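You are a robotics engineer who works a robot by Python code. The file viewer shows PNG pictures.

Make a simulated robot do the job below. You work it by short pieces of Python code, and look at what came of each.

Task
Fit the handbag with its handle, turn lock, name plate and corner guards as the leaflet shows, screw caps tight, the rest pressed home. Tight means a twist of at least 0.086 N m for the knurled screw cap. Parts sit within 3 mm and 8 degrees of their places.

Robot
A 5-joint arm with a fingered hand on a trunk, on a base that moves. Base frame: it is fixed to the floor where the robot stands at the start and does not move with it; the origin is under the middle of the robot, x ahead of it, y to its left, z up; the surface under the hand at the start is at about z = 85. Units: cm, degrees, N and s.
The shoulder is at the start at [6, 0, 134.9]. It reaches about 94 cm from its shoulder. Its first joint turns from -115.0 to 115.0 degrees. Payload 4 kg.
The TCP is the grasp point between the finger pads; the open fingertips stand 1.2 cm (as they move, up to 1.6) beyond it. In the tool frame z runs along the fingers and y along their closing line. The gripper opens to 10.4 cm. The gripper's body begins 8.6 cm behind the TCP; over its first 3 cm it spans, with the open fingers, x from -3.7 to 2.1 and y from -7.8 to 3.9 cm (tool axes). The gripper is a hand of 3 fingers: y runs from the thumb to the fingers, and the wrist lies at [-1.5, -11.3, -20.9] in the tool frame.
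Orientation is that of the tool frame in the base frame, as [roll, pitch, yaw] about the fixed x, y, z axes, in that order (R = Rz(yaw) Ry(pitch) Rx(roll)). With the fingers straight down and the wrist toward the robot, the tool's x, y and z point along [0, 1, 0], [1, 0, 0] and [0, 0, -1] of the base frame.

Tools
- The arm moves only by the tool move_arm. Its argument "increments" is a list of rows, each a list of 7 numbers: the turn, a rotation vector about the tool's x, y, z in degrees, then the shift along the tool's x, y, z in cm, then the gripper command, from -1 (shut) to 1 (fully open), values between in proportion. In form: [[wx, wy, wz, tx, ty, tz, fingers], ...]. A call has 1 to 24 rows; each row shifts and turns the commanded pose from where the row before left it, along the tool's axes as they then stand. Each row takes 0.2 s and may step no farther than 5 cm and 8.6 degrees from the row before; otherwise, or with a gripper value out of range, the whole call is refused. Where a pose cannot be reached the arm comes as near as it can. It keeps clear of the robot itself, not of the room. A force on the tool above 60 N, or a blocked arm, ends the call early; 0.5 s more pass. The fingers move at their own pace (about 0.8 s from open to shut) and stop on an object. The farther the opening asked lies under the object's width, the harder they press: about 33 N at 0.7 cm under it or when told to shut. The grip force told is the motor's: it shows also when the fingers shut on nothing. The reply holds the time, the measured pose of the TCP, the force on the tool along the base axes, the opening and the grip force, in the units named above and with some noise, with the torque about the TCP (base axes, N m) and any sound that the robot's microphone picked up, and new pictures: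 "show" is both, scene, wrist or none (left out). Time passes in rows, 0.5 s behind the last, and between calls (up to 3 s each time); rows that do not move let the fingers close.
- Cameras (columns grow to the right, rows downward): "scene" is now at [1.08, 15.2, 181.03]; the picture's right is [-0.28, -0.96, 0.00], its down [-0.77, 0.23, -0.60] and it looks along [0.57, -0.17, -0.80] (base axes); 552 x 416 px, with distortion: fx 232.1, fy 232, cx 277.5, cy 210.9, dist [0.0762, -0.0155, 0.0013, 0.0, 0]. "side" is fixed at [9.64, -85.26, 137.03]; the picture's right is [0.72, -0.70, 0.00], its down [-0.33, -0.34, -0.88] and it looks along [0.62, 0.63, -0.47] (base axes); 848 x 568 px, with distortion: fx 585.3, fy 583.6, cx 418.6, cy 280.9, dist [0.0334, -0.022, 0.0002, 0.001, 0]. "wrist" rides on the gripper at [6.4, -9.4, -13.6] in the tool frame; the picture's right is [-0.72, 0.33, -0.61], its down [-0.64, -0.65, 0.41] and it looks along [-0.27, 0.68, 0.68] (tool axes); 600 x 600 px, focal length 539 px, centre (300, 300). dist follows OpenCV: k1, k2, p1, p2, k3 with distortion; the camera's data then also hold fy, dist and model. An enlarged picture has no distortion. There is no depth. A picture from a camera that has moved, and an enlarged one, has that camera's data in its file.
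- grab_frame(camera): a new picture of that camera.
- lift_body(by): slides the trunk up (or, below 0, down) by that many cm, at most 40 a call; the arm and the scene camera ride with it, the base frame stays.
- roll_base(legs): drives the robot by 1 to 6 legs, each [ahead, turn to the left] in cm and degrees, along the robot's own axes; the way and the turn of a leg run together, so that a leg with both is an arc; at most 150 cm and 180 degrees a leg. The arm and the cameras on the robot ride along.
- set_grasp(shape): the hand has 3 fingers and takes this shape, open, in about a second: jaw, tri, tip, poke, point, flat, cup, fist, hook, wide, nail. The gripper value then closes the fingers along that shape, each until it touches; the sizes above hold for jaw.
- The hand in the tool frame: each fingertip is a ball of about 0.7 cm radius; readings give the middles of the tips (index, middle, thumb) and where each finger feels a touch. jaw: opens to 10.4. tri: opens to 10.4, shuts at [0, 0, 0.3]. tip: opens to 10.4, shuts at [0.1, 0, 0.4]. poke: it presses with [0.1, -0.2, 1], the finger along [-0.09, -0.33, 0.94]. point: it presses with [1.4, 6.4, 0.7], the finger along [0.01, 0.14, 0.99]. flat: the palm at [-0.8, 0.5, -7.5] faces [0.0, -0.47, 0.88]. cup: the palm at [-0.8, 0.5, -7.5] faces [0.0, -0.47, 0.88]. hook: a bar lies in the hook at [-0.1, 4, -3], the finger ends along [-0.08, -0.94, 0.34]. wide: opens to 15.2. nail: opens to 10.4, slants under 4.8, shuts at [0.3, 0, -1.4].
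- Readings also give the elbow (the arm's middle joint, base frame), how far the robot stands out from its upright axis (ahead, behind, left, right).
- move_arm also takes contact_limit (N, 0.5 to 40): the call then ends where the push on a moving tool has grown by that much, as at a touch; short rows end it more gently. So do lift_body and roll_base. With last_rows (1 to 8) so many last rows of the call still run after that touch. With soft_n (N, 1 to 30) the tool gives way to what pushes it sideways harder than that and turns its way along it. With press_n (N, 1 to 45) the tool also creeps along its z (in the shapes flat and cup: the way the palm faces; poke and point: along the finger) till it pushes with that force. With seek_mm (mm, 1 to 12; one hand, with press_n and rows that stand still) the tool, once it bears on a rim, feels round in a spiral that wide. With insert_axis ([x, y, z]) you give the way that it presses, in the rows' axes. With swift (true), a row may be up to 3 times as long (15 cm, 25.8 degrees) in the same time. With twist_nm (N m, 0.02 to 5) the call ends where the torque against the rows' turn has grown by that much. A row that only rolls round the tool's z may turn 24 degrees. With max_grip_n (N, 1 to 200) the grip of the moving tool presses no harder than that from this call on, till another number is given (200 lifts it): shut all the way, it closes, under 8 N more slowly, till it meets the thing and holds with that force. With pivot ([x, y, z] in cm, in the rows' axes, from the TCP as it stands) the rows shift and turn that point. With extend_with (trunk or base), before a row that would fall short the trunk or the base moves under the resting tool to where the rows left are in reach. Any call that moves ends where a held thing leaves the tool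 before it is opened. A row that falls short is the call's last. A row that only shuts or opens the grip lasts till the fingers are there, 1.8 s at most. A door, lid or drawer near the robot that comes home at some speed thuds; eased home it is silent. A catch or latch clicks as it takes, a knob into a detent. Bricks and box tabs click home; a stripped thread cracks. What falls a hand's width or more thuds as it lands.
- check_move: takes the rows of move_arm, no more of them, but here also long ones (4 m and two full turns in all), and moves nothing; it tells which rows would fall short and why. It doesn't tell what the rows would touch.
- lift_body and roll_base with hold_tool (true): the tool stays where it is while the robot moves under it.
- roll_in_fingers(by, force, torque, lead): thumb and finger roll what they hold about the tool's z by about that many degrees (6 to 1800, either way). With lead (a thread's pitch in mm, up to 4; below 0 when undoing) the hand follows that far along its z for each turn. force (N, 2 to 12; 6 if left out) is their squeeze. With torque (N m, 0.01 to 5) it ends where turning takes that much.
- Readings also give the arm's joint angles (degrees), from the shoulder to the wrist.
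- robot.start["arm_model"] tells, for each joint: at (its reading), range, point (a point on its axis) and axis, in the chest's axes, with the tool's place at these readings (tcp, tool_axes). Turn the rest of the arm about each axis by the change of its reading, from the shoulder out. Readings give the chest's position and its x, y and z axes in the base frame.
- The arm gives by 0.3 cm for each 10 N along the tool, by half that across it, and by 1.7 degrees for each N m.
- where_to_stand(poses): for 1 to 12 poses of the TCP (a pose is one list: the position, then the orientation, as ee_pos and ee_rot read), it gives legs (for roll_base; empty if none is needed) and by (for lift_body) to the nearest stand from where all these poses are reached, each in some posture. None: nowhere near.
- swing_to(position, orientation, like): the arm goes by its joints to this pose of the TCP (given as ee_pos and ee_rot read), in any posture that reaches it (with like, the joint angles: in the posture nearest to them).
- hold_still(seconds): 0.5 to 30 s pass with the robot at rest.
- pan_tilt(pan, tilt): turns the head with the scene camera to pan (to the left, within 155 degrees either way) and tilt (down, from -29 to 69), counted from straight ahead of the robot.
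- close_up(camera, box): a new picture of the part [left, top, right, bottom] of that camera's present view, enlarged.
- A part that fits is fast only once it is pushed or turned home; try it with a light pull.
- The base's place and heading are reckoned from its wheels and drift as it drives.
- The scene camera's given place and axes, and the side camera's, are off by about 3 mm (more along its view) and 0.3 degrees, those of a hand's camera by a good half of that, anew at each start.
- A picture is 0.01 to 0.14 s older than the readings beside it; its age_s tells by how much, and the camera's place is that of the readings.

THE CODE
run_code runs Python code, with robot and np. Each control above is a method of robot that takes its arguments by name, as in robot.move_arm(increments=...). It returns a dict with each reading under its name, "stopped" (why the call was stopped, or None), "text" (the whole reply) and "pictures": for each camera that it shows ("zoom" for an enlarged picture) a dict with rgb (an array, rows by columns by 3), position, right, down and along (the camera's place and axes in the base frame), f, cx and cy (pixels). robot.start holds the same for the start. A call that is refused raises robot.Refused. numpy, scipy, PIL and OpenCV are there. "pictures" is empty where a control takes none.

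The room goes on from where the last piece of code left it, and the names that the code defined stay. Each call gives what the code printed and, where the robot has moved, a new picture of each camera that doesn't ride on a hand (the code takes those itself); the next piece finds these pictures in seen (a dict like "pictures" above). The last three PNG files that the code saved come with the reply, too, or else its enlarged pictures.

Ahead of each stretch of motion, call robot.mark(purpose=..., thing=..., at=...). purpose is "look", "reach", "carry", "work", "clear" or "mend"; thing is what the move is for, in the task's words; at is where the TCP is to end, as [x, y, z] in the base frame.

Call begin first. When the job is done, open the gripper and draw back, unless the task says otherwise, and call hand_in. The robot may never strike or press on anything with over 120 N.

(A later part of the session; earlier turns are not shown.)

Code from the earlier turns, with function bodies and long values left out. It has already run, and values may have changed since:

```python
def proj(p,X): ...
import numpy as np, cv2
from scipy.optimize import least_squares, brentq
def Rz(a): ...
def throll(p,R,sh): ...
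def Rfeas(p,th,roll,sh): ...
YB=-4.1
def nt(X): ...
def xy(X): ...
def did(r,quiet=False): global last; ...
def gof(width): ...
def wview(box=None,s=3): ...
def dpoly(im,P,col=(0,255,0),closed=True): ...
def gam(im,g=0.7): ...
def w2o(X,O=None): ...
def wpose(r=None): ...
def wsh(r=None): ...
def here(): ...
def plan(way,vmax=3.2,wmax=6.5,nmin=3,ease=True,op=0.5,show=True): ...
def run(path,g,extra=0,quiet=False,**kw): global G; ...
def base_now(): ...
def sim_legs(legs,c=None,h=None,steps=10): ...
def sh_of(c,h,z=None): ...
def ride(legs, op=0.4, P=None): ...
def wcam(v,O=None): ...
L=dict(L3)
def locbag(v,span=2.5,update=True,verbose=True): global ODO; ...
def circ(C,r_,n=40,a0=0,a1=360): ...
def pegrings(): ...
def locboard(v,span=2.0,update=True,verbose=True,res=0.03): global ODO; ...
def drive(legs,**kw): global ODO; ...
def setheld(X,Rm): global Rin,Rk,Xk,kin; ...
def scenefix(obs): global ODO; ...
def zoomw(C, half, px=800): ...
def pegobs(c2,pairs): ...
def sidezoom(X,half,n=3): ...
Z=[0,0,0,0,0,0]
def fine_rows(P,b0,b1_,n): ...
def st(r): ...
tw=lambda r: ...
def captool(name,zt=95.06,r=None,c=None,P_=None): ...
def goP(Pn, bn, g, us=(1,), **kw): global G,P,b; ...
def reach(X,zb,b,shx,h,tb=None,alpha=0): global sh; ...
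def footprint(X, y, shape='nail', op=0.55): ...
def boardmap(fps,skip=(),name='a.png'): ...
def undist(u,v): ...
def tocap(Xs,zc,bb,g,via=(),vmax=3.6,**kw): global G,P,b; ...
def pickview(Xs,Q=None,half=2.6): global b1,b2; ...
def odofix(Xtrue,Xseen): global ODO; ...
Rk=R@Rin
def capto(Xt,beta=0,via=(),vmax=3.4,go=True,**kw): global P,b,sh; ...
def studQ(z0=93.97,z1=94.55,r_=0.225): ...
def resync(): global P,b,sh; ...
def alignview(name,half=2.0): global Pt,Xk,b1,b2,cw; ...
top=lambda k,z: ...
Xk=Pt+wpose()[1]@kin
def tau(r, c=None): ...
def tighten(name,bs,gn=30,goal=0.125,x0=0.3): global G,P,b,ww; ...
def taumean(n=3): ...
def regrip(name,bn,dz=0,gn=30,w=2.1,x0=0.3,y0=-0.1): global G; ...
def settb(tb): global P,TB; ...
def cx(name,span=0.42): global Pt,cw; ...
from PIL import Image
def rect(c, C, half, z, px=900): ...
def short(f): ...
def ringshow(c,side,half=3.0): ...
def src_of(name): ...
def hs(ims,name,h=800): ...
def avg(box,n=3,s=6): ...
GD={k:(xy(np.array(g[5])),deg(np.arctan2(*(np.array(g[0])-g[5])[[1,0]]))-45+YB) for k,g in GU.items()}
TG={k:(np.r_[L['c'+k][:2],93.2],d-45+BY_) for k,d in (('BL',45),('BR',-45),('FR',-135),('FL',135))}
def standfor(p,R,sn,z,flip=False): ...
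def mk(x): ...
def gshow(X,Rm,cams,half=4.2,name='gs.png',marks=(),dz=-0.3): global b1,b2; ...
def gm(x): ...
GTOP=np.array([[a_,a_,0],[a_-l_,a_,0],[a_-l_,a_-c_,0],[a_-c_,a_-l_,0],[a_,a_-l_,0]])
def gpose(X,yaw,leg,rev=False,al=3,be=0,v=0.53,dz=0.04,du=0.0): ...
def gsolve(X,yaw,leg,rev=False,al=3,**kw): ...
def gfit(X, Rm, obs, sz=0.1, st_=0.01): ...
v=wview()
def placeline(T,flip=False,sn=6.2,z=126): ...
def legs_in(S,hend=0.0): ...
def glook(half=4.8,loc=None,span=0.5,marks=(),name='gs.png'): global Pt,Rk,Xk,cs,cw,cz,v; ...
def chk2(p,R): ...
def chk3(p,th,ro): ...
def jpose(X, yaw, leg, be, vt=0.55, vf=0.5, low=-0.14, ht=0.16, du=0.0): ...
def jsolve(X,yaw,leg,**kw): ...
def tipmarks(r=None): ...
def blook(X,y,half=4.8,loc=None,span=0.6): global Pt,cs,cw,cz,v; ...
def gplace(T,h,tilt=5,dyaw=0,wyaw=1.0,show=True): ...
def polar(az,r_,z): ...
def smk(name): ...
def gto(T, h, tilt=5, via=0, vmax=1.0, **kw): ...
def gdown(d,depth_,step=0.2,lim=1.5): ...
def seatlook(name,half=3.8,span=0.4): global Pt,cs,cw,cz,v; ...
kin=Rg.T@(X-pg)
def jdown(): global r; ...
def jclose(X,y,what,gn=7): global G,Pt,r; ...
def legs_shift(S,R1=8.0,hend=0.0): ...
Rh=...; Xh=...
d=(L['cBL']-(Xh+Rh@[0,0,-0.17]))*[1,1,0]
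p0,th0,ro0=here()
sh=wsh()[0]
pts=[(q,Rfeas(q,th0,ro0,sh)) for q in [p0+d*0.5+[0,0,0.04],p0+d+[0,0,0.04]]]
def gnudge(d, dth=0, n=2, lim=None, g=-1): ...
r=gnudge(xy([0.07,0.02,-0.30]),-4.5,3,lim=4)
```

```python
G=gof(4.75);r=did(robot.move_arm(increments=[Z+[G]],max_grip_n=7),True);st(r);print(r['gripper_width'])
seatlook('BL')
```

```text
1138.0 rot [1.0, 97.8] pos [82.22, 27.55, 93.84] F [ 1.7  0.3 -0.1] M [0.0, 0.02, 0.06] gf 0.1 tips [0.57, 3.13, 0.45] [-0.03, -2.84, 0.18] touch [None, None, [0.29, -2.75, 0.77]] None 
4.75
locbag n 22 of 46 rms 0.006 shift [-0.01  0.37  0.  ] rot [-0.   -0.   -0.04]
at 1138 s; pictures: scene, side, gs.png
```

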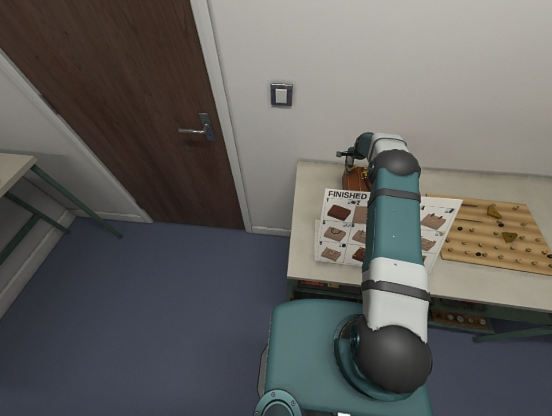

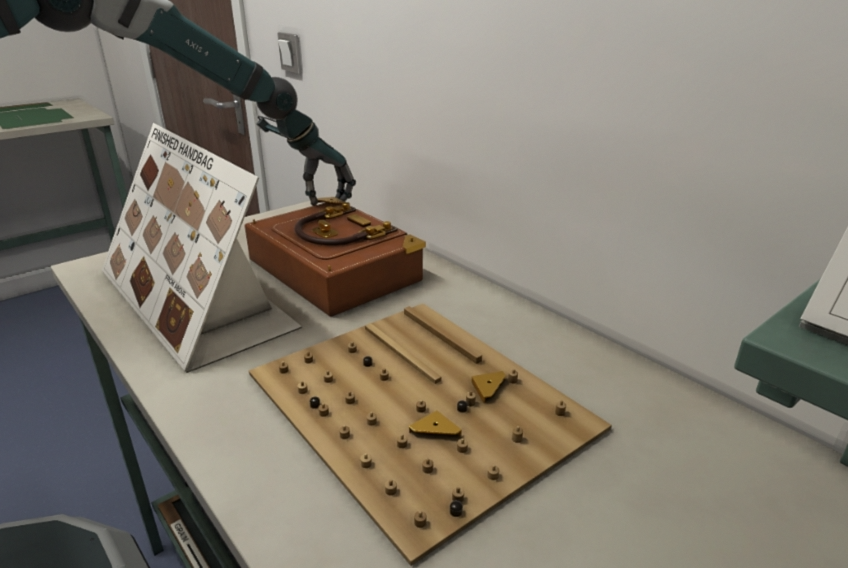

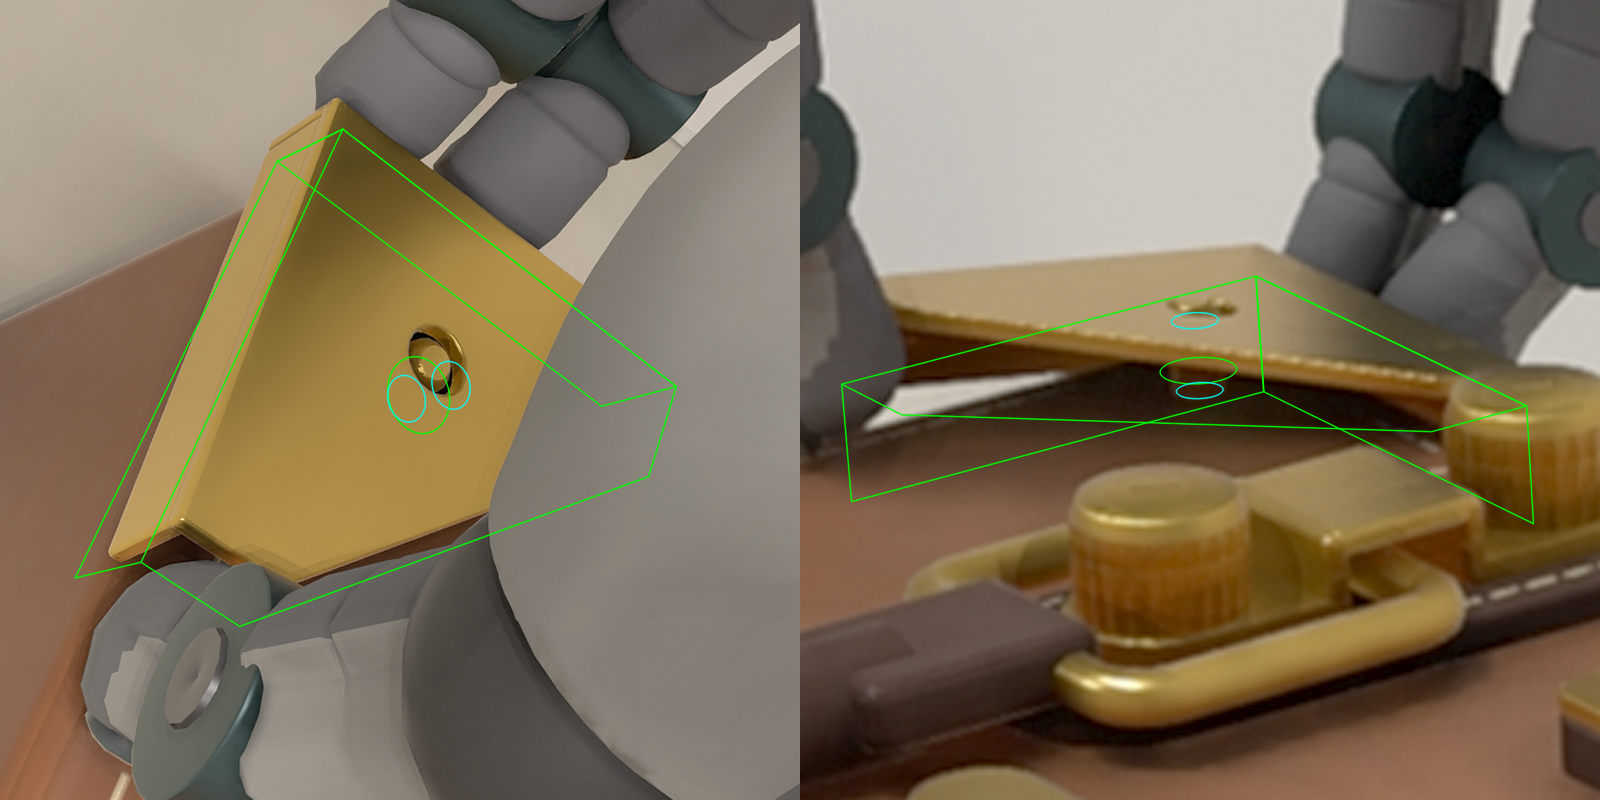

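```python
odofix(xy([0,-0.37,0]),np.zeros(3));cw,Pt=locbag(v,0.15)
def presspose(name,z,be=None,flip=False,dy=0.15,al=0):
    # jaw tips round the stud, lowest points at height z
    S=wsh()[0];p0,th0,ro0=here();X=np.r_[L['c'+name][:2],z];p=X+[0,0,1.2];th=(36.87-al)*(-1 if flip else 1)
    for i in range(3): R=Rfeas(p,th,ro0,S);p=X-R@np.array([0.0,-dy,1.17])
    return p,th,ro0
p0,th0,ro0=here();pp,th,ro=presspose('BL',94.65)
robot.mark(purpose='work',thing='corner guard (left rear): press it home',at=w2o(pp-[0,0,1.4]).tolist())
path=plan([(p0+xy([-0.1,0.1,0.7]),th0,ro0),(p0+xy([0,0,2.0]),th0+2,ro0),(pp,th,ro)],vmax=0.9,nmin=6,op=0.4)
n=len(path);gs=[gof(5.3)]*3+list(np.linspace(gof(4.5),gof(1.5),n-3))
r=run(path,gs,quiet=True,extra=1);st(r);print(r['fingertips'])
v=wview();cw,Pt=locbag(v,0.2);X,y=TG['BL'];cz=zoomw(X,4);cs=sidezoom(X,4);gshow(X,Rz(y),[cz,cs],3.6,marks=smk('BL')+tipmarks(),dz=0.6)
R=wpose()[1];print([nt(Pt+R@np.array(t)-L['cBL']).round(2) for t in r['fingertips']])
```

```text
odo shift [ 0.   -0.37  0.  ]
locbag n 31 of 45 rms 0.009 shift [-0.01  0.01  0.03] rot [-0.01 -0.   -0.  ]
rows 6 clear {'fore': 7.8, 'upper': 19.1, 'hand': 14.2, 'cam': 17.2, 'tip': 29.2, 'fing': 25.2} qmin [ 7. 67. 55. 15. -2. 64.] qmax [ 7.2 70.2 60.9 23.5 -1.9 65. ]
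  nt [78.09 18.46 95.84] err [-0.19 -0.06  0.02] rot err [ 0.17  0.17 -0.2 ]
1139.9 rot [1.0, 96.9] pos [82.92, 26.87, 95.69] F [0.3 0.  0.4] M [0.01, 0.0, 0.0] gf 3.1 tips [0.56, 1.57, 0.49] [-0.02, -1.81, 0.28] touch None None 
[[0.56, 1.57, 0.49], [-1.07, 1.55, 0.44], [-0.02, -1.81, 0.28]]
locbag n 35 of 57 rms 0.009 shift [0.06 0.02 0.07] rot [-0.04 -0.01  0.08]
[array([1.64, 0.39, 1.51]), array([ 1.49, -1.23,  1.59]), array([-1.78,  0.08,  1.75])]
at 1140 s; pictures: scene, side, gs.png
```

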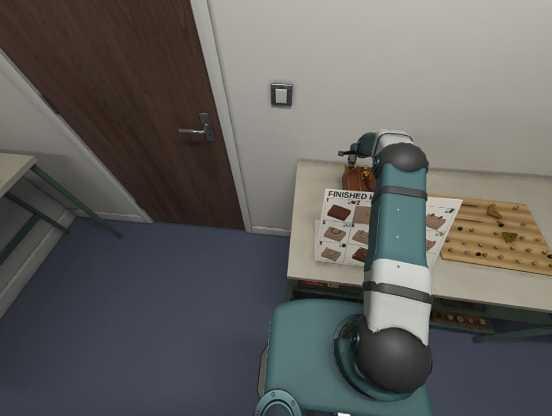

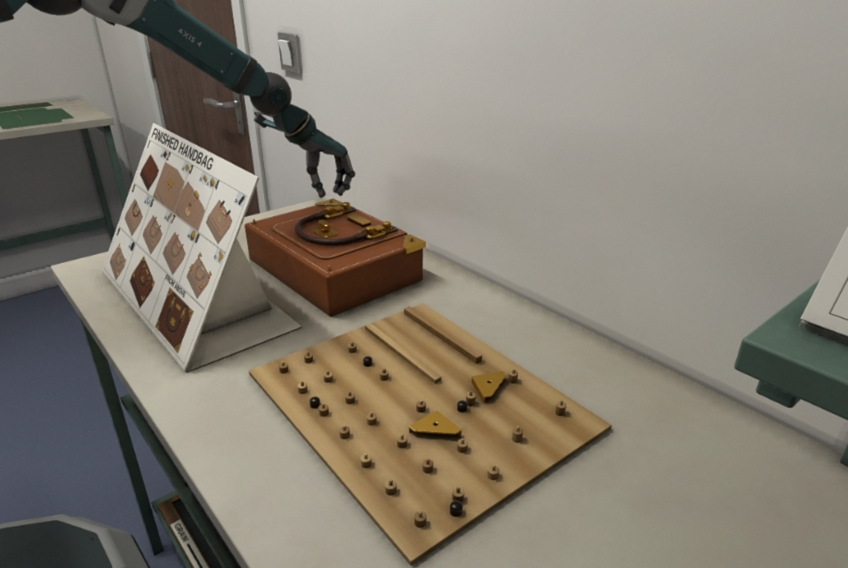

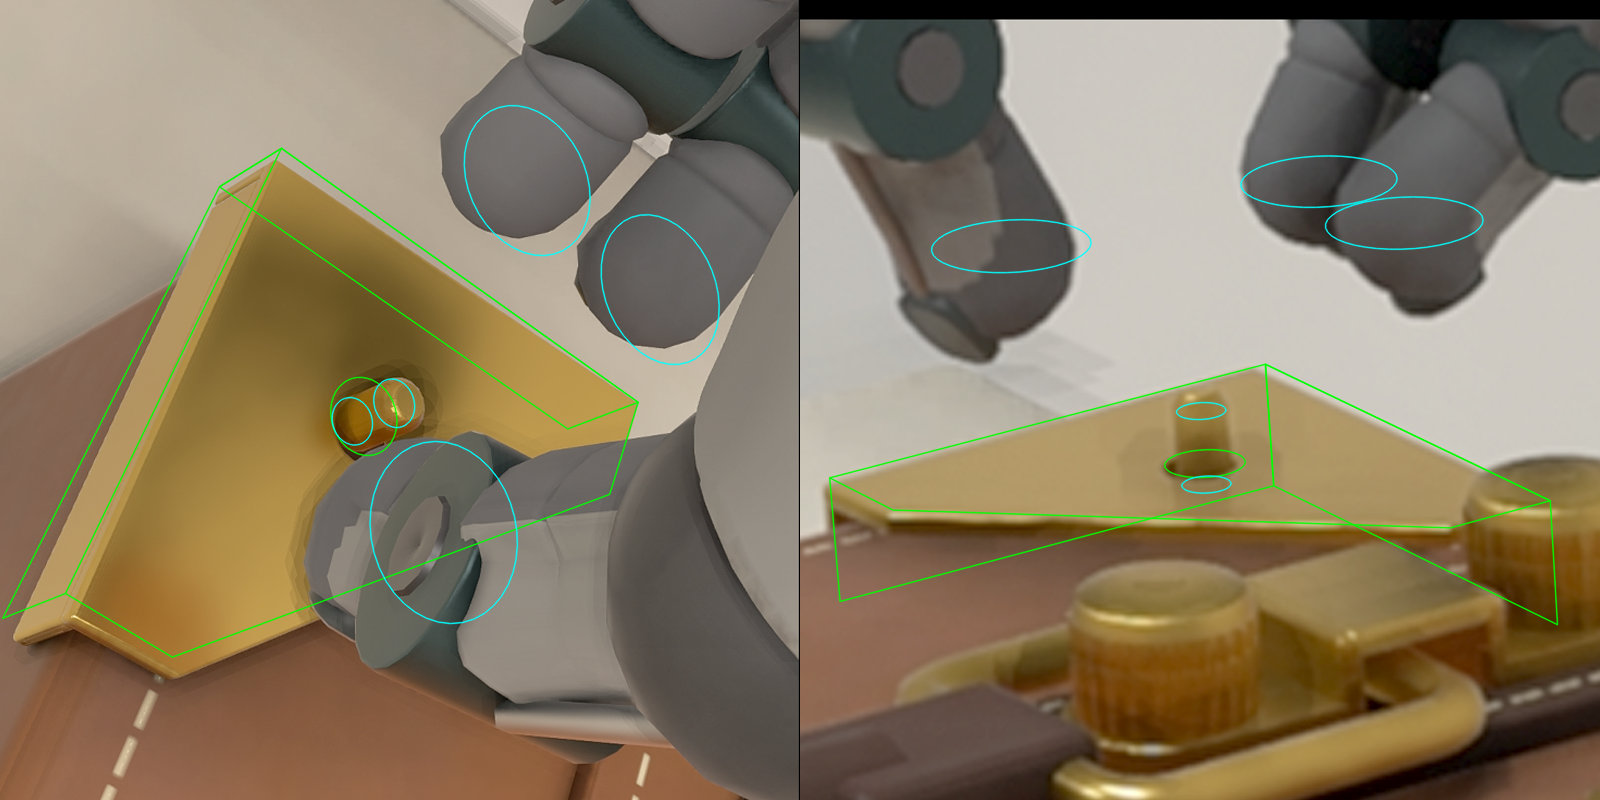

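```python
def press(z0,z1,lim,g,step=0.12):
    # straight down from the present pose to TCP height z0, then in small steps to z1
    p0,th0,ro0=here();sh=wsh()[0];q0=pp.copy();zs=list(np.linspace(p0[2],z0,3)[1:])+list(np.arange(z0-step,z1-1e-6,-step))
    pts=[(q,Rfeas(q,th,ro,sh)) for q in [np.r_[q0[:2],z] for z in zs]]
    r=run(pts,g,quiet=True,contact_limit=lim);st(r);print(r['fingertips'],r.get('heard'));return r
pp,th,ro=presspose('BL',94.65,dy=0.1)
r=press(94.55,93.5,14,gof(0.7))
seatlook('BL',span=0.2)
```

```text
nt [78.42 18.52 94.38] err [ 0.2  -0.    0.79] rot err [-0.02 -0.28 -0.09]
1142.1 rot [1.0, 96.9] pos [83.31, 26.93, 94.44] F [-0.6 -0.9 12.3] M [0.07, 0.02, -0.01] gf 0.0 tips [0.6, 0.92, 0.37] [0.03, -1.21, 0.25] touch [[1.02, 0.96, 1.22], None, [0.24, -1.51, 1.24]] None 
[[0.6, 0.92, 0.37], [-1.07, 1.09, 0.38], [0.03, -1.21, 0.25]] None
locbag n 35 of 58 rms 0.009 shift [-0.03 -0.03  0.05] rot [-0.03 -0.01 -0.04]
at 1142 s; pictures: scene, side, gs.png
```

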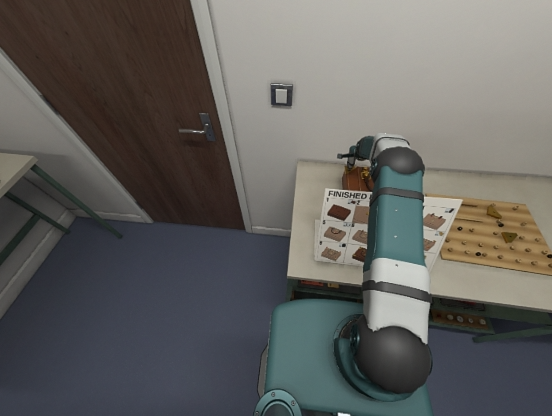

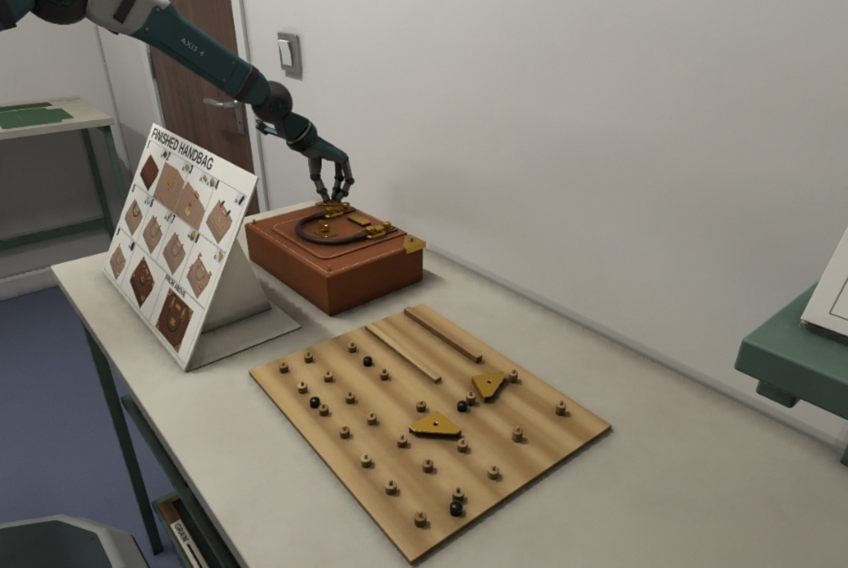

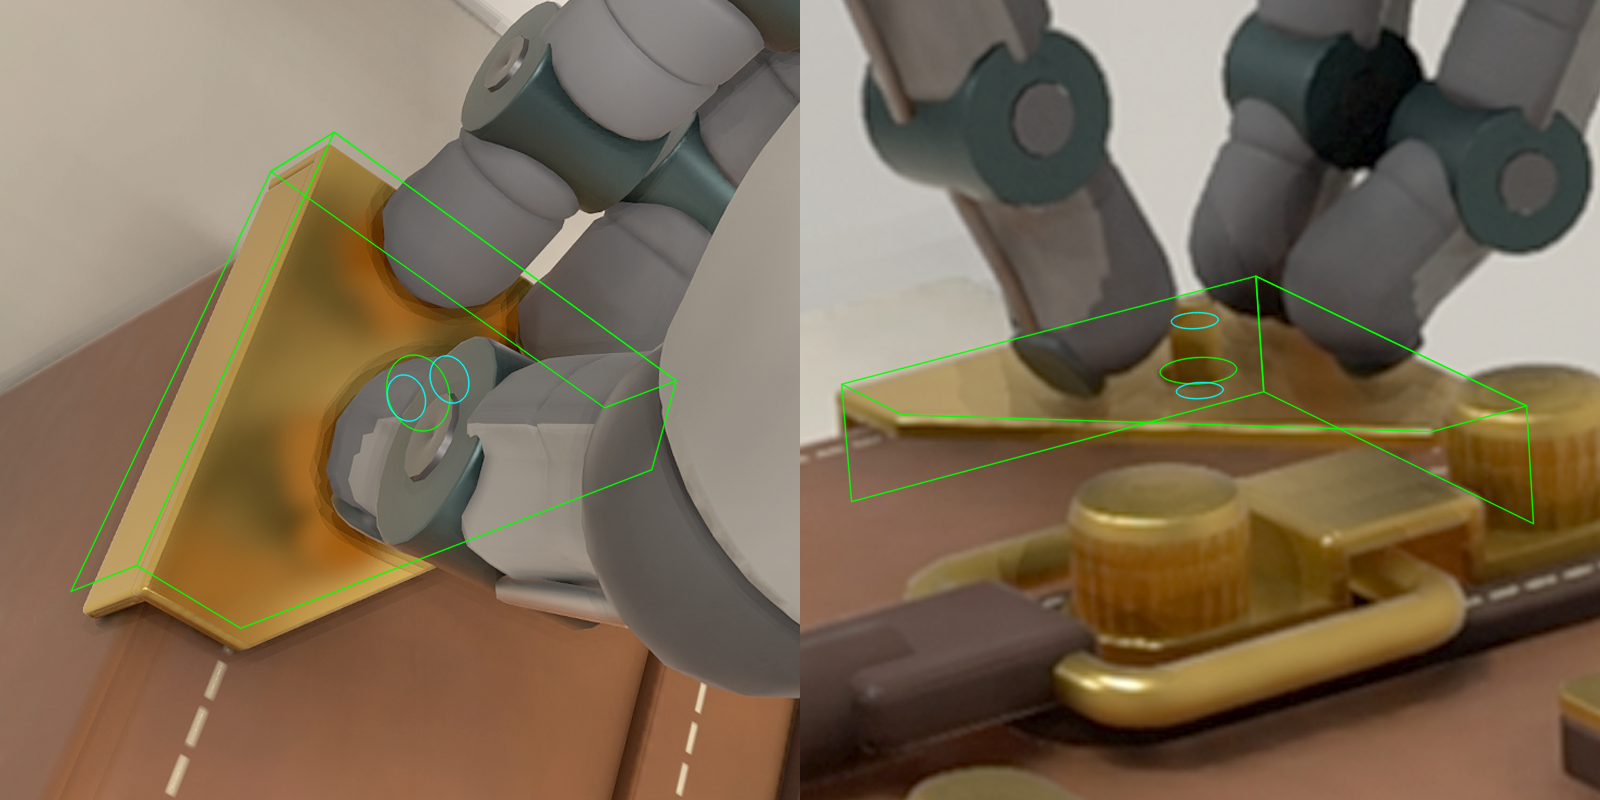

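```python
X,y=GD['g2'];JK=dict(low=-0.30,ht=-0.19,vt=0.58,vf=0.66,du=0.18)
for be in (5.5,6.5,7.5):
    pg,Rg,al=jpose(X,y,1,be,**JK);Sg,k,cl=standfor(pg,Rg,-8.5,126);print('pick stand',Sg.round(1),'az',round(k['az']-YB,1),'D',k['D'].round(1),k['q'].round(0),'al',round(al,1))
    Rin=Rg.T@Rz(y);kin=Rg.T@(X-pg);placeline(TG['FR'],True)
for be in (-5.5,-6.5,-8):
    X4=xy([54,-36,86.81]);pg,Rg,al=jpose(X4,YB+45,2,be,**{**JK,'vt':0.5,'vf':0.48});Rin=Rg.T@Rz(YB+45);kin=Rg.T@(X4-pg);print('FL',be,round(al,1));placeline(TG['FL'],True)
```

```text
pick stand [ -8.5 -26.7 126. ] az -14.2 D 55.5 [14. 64. 87. -9. -9.] al -0.4
stand [  6.2   4.9 126. ] az -13.6 D 69.0 q [ 14.  84.  30. 104. 171.]
pick stand [ -8.5 -25.1 126. ] az -15.5 D 55.9 [ 16.  65.  86.  -9. -11.] al -0.5
stand [  6.2   6.1 126. ] az -14.9 D 69.3 q [ 15.  86.  25. 106. 169.]
pick stand [ -8.5 -23.6 126. ] az -16.8 D 56.2 [ 17.  65.  85.  -8. -12.] al -0.6
stand [  6.2   7.2 126. ] az -16.2 D 69.8 q [ 16.  91.  17. 111. 168.]
FL -5.5 -0.7
stand [  6.2   4.1 126. ] az 17.6 D 69.3 q [ -18.   86.   26.  106. -171.]
FL -6.5 -0.9
stand [  6.2   2.9 126. ] az 18.8 D 69.8 q [ -19.   93.   13.  112. -169.]
FL -8 -1.2
stand [  6.2   1.1 126. ] az 20.7 D 70.6 q [ -21.   93.   12.  113. -167.]
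at 1142 s; pictures: none, as the robot has not moved
```

```python
pg,Rg,al=jpose(X,y,1,5.8,**JK);Sg,k,cl=standfor(pg,Rg,-8.5,126)
c0,h0=base_now();tgt=np.array([Sg[0],Sg[1]-6])
mk=lambda x:[[x[0],90-h0],[x[1],0]]
s=least_squares(lambda x:sim_legs(mk(x),steps=30)[-1][0]-tgt,[-10,-50]);legs=mk(s.x)
c1,h1=sim_legs(legs)[-1];pd=pg+xy([-3,0,0]);pd[2]=118;th,ro,off=throll(pd,Rg,sh_of(c1,h1))
ptr=xy(np.r_[c0,0])+Rz(h0-h1)@(pd-xy(np.r_[c1,0]));print(nt(ptr))
p0,th0,ro0=here()
robot.mark(purpose='clear',thing='corner guard (left rear)',at=w2o(ptr).tolist())
path=plan([(p0+[0,0,4],th0,ro0),(polar(-10,67,112),th0,ro0),(polar(-28,61,119),th,ro),(polar(-65,60,118),th,ro),(ptr,th,ro)],vmax=4.2,op=0.5)
ride(legs,0.5,path[-1]);
```

```text
[ -9.85 -34.88 118.  ]
rows 34 clear {'fore': 8.1, 'upper': 20.8, 'hand': 12.7, 'cam': 16.1, 'tip': 6.0, 'fing': 9.7} qmin [  7.  20.  60.  16. -10.  48.] qmax [105.3  67.3 105.   21.1  -1.6  63.9]
legs [[-10.4, 88.6], [-50.1, 0.0]] end base [ -8.5  -32.24] 90.0 tcp [ 50.73 -41.54 118.  ] clear {'fore': 25.0, 'upper': 40.5, 'hand': 11.8, 'cam': 18.7, 'tip': 5.1, 'fing': 8.8}
at 1142 s; pictures: none, as the robot has not moved
```

```python
r=run(path,np.linspace(G,gof(5.2),len(path)),quiet=True);st(r)
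if not r['stopped']:
    robot.mark(purpose='reach',thing='corner guard (third)',at=w2o(pg).tolist())
    r=drive(legs);print(r['stopped'])
def pegview(name='w1.png'):
    global v,cw
    v=wview();cw=wcam(v);im=gam(cw['rgb'],0.7)
    for X_,r_ in pegrings(): dpoly(im,proj(cw,circ(X_,r_)))
    for k_ in ('g2','g3'): dpoly(im,proj(cw,GTOP@Rz(GD[k_][1]).T+GD[k_][0]),(0,255,255))
    Image.fromarray(im).resize((1000,1000)).save(name)
pegview()
```

```text
nt [ -9.8  -35.03 117.79] err [ 0.05 -0.15 -0.21] rot err [-0.3   0.33  0.24]
1149.9 rot [6.5, 5.7] pos [7.36, -42.99, 117.73] F [ 0.1 -0.6 -0.3] M [-0.02, 0.0, -0.01] gf 0.1 tips [0.58, 3.3, 0.45] [0.04, -3.27, 0.22] touch None None 
t 1156.9 pos [67.31, -37.76, 117.81] rot [179.2, 6.5, 93.9] F [-0.4, 0.1, -0.4] M [0.01, 0.01, 0.01] w 5.04 gf 0.0 stop None
  q [105.4, 25.3, 0.0, 98.1, 0.0, 18.3, -10.6] base [7.44, -39.41, 100.9] chest [7.49, -39.74, 126.01] 100.94 tips [[0.58, 3.3, 0.45], [-1.19, 3.25, 0.38], [0.04, -3.27, 0.22]] {'stops so far': 3}
  base [ -9.21 -33.34] 90.79377260301085 tcp [ 50.08 -41.95 117.86]
None
at 1157 s; pictures: scene, side, w1.png
```

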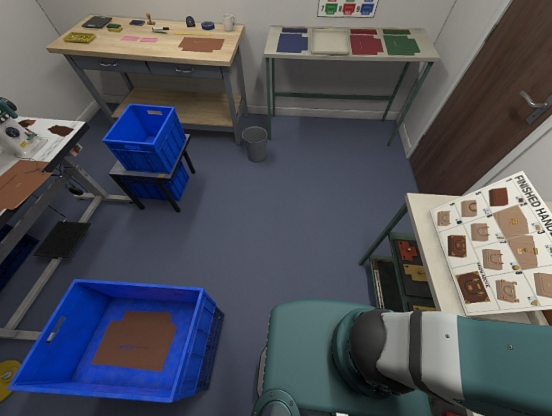

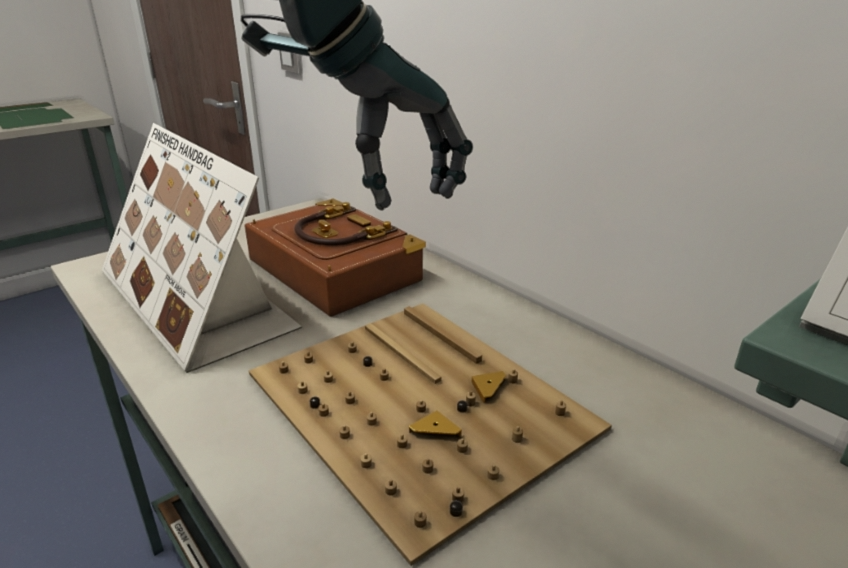

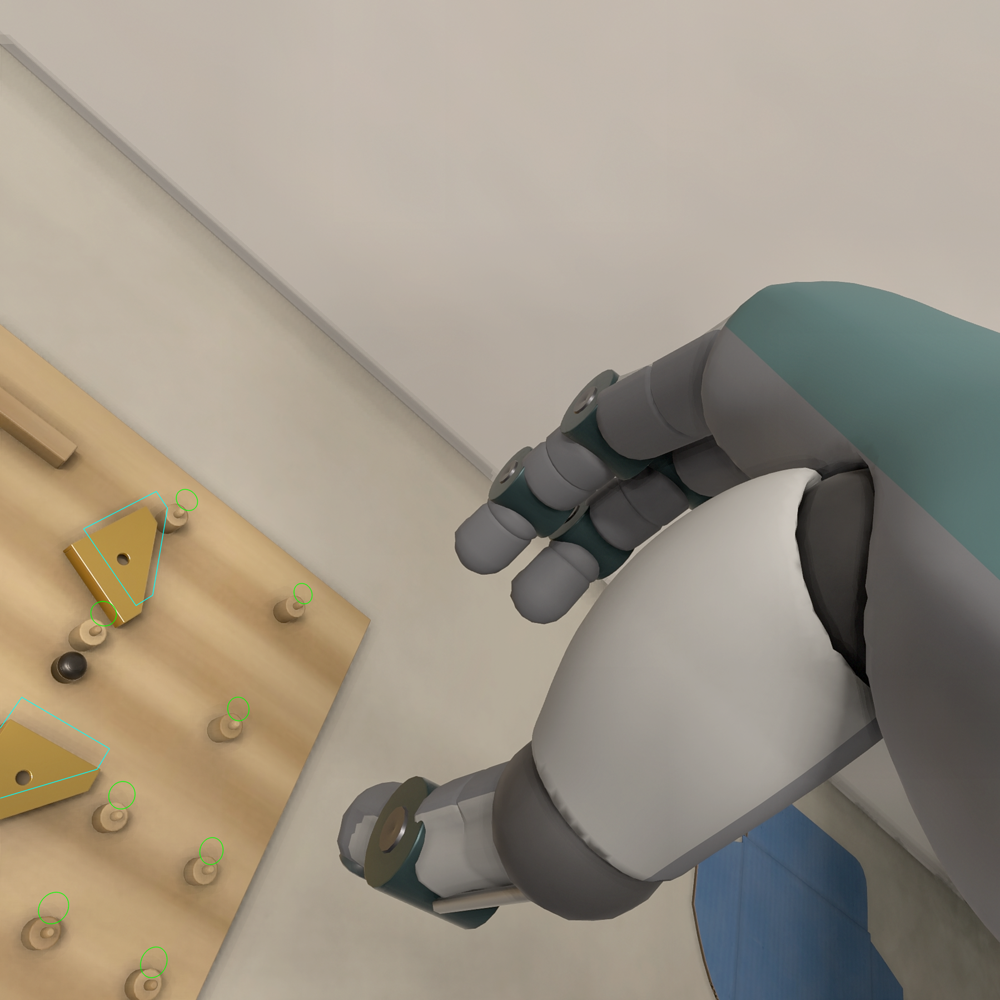

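```python
k=cw['rgb'].shape[0]/1000
pairs=[((187,500),(176,516)),((303,594),(293,608)),((103,614),(92,633)),((238,709),(229,727)),((121,795),(113,817)),((212,851),(204,871)),((54,907),(45,932)),((154,962),(146,985))]
scenefix(pegobs(cw,[(np.array(a)*k,np.array(b_)*k) for a,b_ in pairs]))
cw,Pt=locboard(v,0.6);print(base_now())
JK=dict(low=-0.30,ht=-0.19,vt=0.52,vf=0.62,du=0.45)
pg,th,ro,Rg,be=jsolve(X,y,1,**JK)
path=plan([(pg+xy([0,0.6,7]),th,ro),(pg+xy([0,0.6,2.2]),th,ro)],vmax=3.8,op=0.6)
r=run(path,gof(5.15),quiet=True);st(r);print(r['fingertips'])
blook(X,y,5.6,locboard,0.6)
```

```text
res [0.1, 0.15, 0.04, 0.06, 0.05, 0.04, 0.14, 0.08] an -0.75
(array([ -7.95, -32.41]), np.float64(90.04837923086471))
locboard n 8 of 8 rms 0.017 shift [-0.1   0.07  0.08] rot [-0.01 -0.03 -0.  ]
(array([ -8.06, -32.34]), np.float64(90.04780164193826))
beta 5.6 alpha -0.4 th 37.8 roll -9.1 D 55.5 tips in guard [[2.88, 1.22, -0.3], [2.68, -0.41, -0.12], [-2.89, 1.36, -0.19]]
rows 9 clear {'fore': 25.7, 'upper': 39.4, 'hand': 26.0, 'cam': 20.0, 'tip': 30.5, 'fing': 29.2} qmin [104.  27.  89.  -8. -10.  51.] qmax [105.2  61.   98.3  16.8  -9.1  54.6]
  nt [ 54.28 -40.84  89.31] err [0.29 0.05 0.16] rot err [0.   0.12 0.16]
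1159.0 rot [5.6, 94.3] pos [70.27, -36.34, 89.28] F [-1.  -0.4 -0.7] M [-0.01, 0.0, -0.01] gf 0.0 tips [0.58, 3.3, 0.45] [0.04, -3.27, 0.22] touch None None 
[[0.58, 3.3, 0.45], [-1.19, 3.25, 0.38], [0.04, -3.27, 0.22]]
locboard n 5 of 9 rms 0.024 shift [-0.13 -0.03 -0.05] rot [0.01 0.01 0.02]
at 1159 s; pictures: scene, side, gs.png
```

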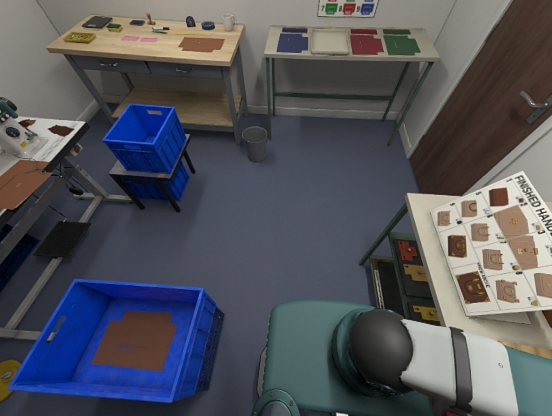

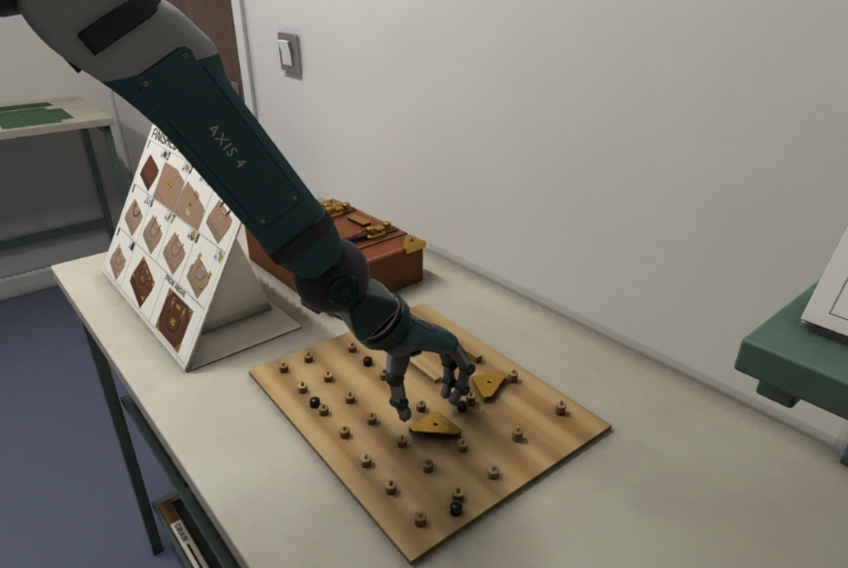

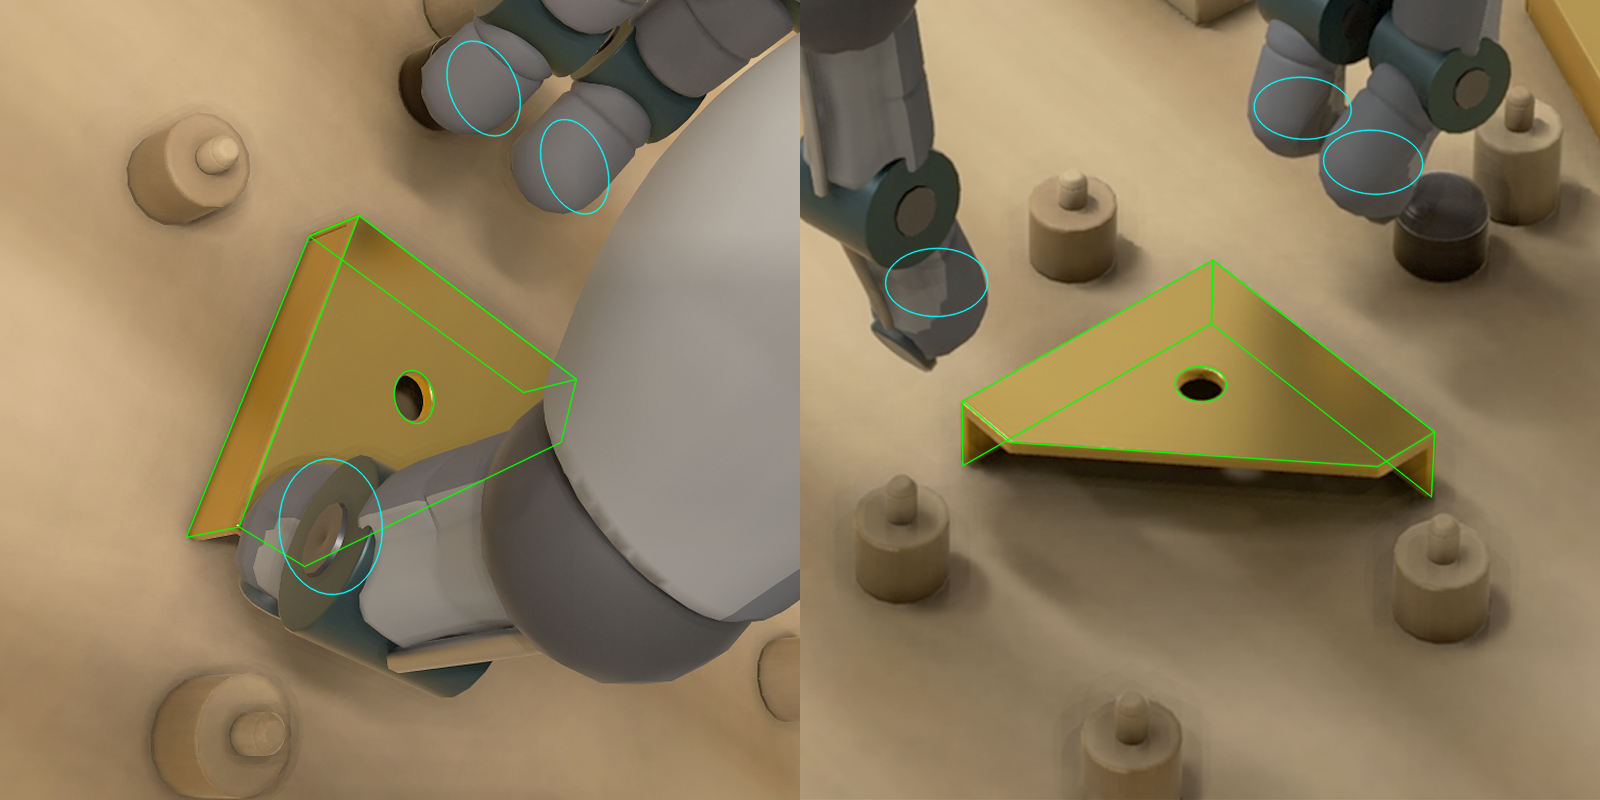

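```python
JK=dict(low=-0.30,ht=-0.19,vt=0.55,vf=0.64,du=0.2)
pg,th,ro,Rg,be=jsolve(X,y,1,**JK);pa=pg+xy([0,0.6,0]);sh=wsh()[0]
path=plan([(pa+[0,0,1.3],th,ro),(pa+[0,0,0.4],th,ro)],vmax=0.8,op=0.6,show=False,ease=False)
path+=[(q,Rfeas(q,th,ro,sh)) for q in [pa+[0,0,d] for d in (0.2,0.05,-0.08,-0.18)]]
r=run(path,G,quiet=True,contact_limit=1.7);st(r);print(r['fingertips'],'z',wpose()[0][2]-pg[2])
blook(X,y,5.6,locboard,0.4);print(nt(Pt-pg))
```

```text
beta 5.7 alpha -0.5 th 37.8 roll -9.3 D 55.3 tips in guard [[2.63, 1.2, -0.3], [2.44, -0.43, -0.12], [-3.14, 1.33, -0.19]]
STOPPED stopped in row 6: the force on the tool changed by as much as was asked; the commanded pose now lies on the row's line, as far along as the tool got
  nt [ 53.63 -40.77  87.08] err [-0.12  0.14  0.31] rot err [-0.01 -0.31 -0.08]
1160.9 rot [5.6, 94.0] pos [69.69, -36.25, 87.0] F [ 0.  -0.3  0.9] M [-0.02, 0.02, 0.0] gf 0.1 tips [0.58, 3.3, 0.45] [0.04, -3.27, 0.22] touch [[1.04, 3.45, 1.25], None, None] stopped in row 6: the force on the tool changed by as much as was asked; the commanded pose now lies on the row's line, as far along as the tool got 
[[0.58, 3.3, 0.45], [-1.19, 3.25, 0.38], [0.04, -3.27, 0.22]] z 0.13112789192074104
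locboard n 5 of 9 rms 0.035 shift [ 0.09 -0.07 -0.04] rot [0.01 0.   0.02]
[-0.03  0.67  0.09]
at 1161 s; pictures: scene, side, gs.png
```

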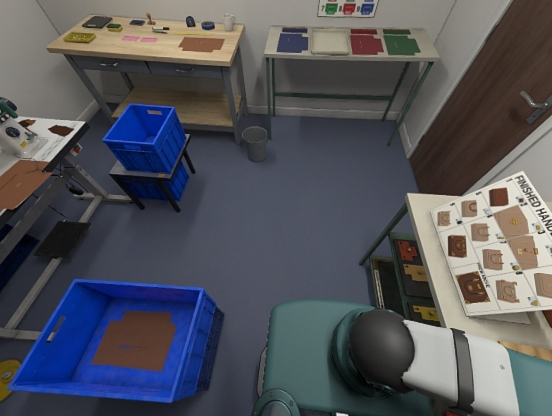

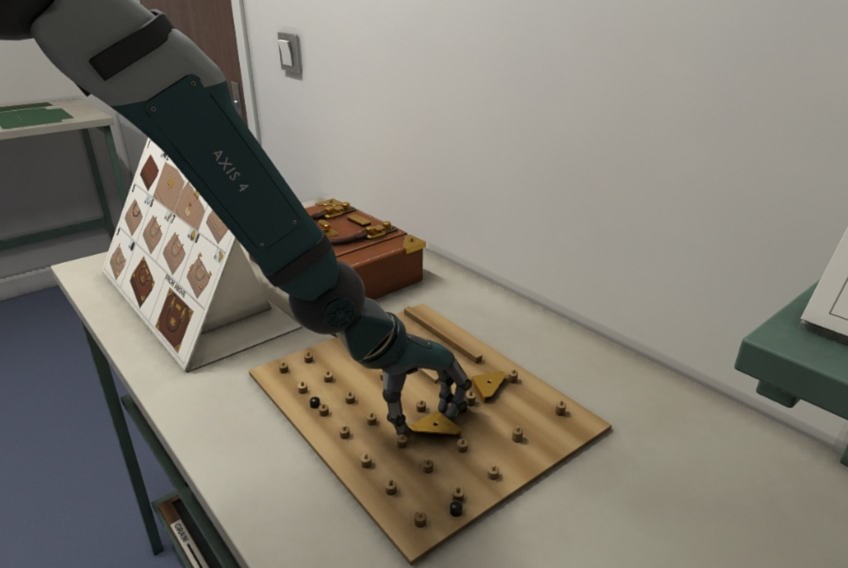

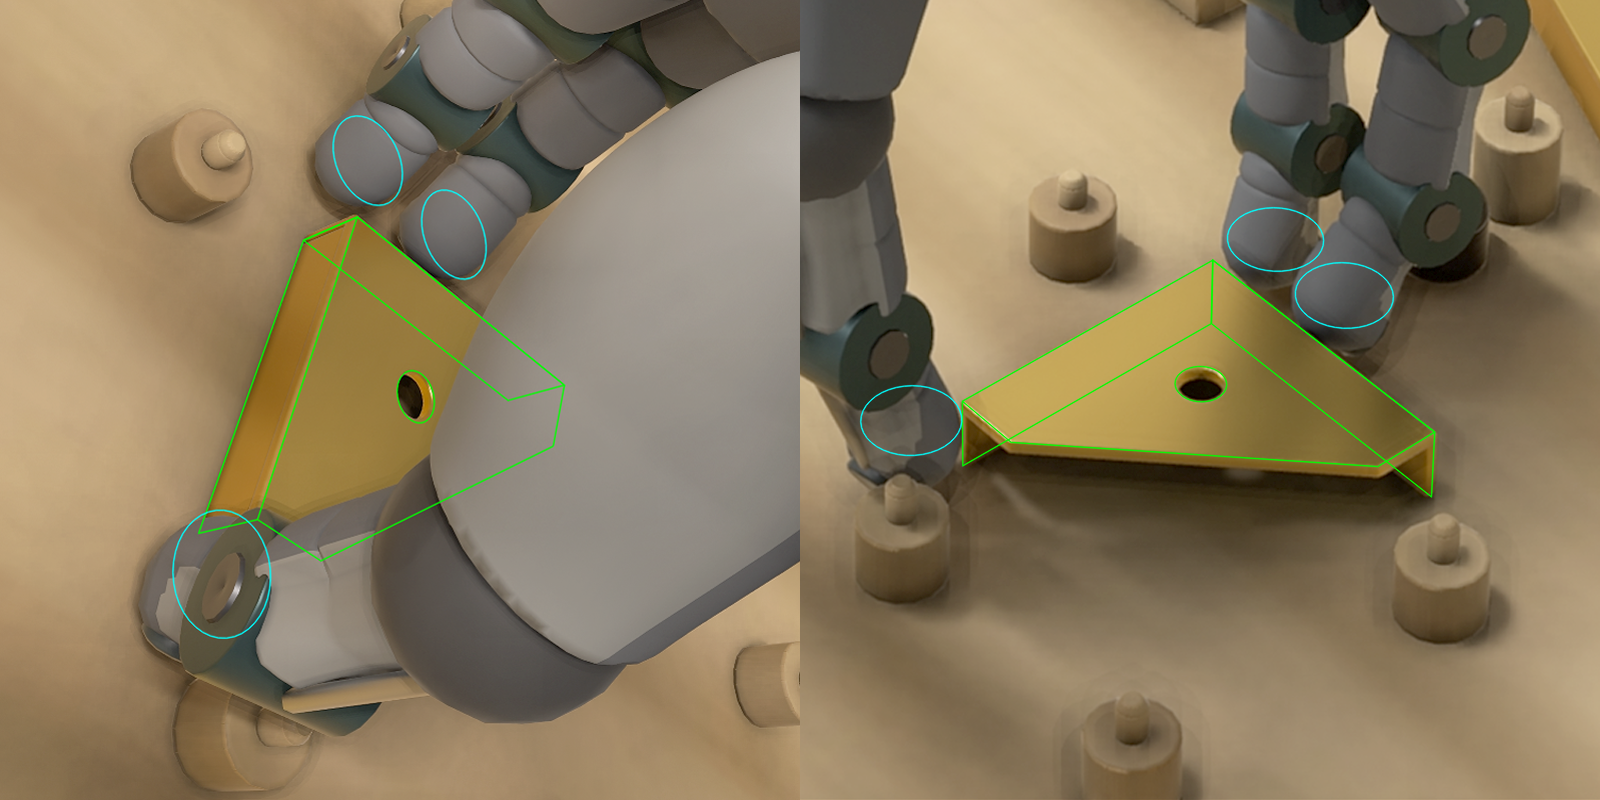

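```python
p0,th0,ro0=here()
pts=[(q,Rfeas(q,th0,ro0,sh)) for q in [p0+xy(d) for d in ([0.06,-0.25,0.04],[0.18,-0.48,0.04],[0.28,-0.66,0.0])]]
r=run(pts,G,quiet=True,contact_limit=3);st(r)
if not r['stopped']:
    r=did(robot.move_arm(increments=[Z+[-1]],max_grip_n=7),True);G=-1;st(r);print(r['gripper_width'],r['fingertips'])
    Pt=wpose()[0];setheld(X+xy([0.35,0,0]),Rz(y))
glook()
```

```text
nt [ 53.84 -41.66  87.04] err [-0.15 -0.16 -0.04] rot err [-0.08  0.13 -0.04]
1162.0 rot [5.7, 93.4] pos [70.06, -37.02, 87.13] F [0.5 0.8 0.4] M [0.02, -0.03, -0.02] gf 0.1 tips [0.58, 3.3, 0.45] [0.14, -3.26, 0.3] touch [None, None, [-0.33, -3.96, 0.51]] None 
1162.7 rot [5.7, 93.4] pos [70.06, -37.03, 87.15] F [0.2 0.1 0.8] M [0.03, 0.0, -0.01] gf 6.4 tips [0.53, 2.84, 0.39] [0.02, -3.19, 0.31] touch [[0.79, 2.51, 0.74], [-1.25, 2.34, 0.4], [-0.01, -2.73, 0.39]] None 
4.42 [[0.53, 2.84, 0.39], [-1.05, 3.04, 0.44], [0.02, -3.19, 0.31]]
guard at [ 54.35 -42.51  86.81] [ 0.   0.  -0.3]
at 1163 s; pictures: scene, side, gs.png
```

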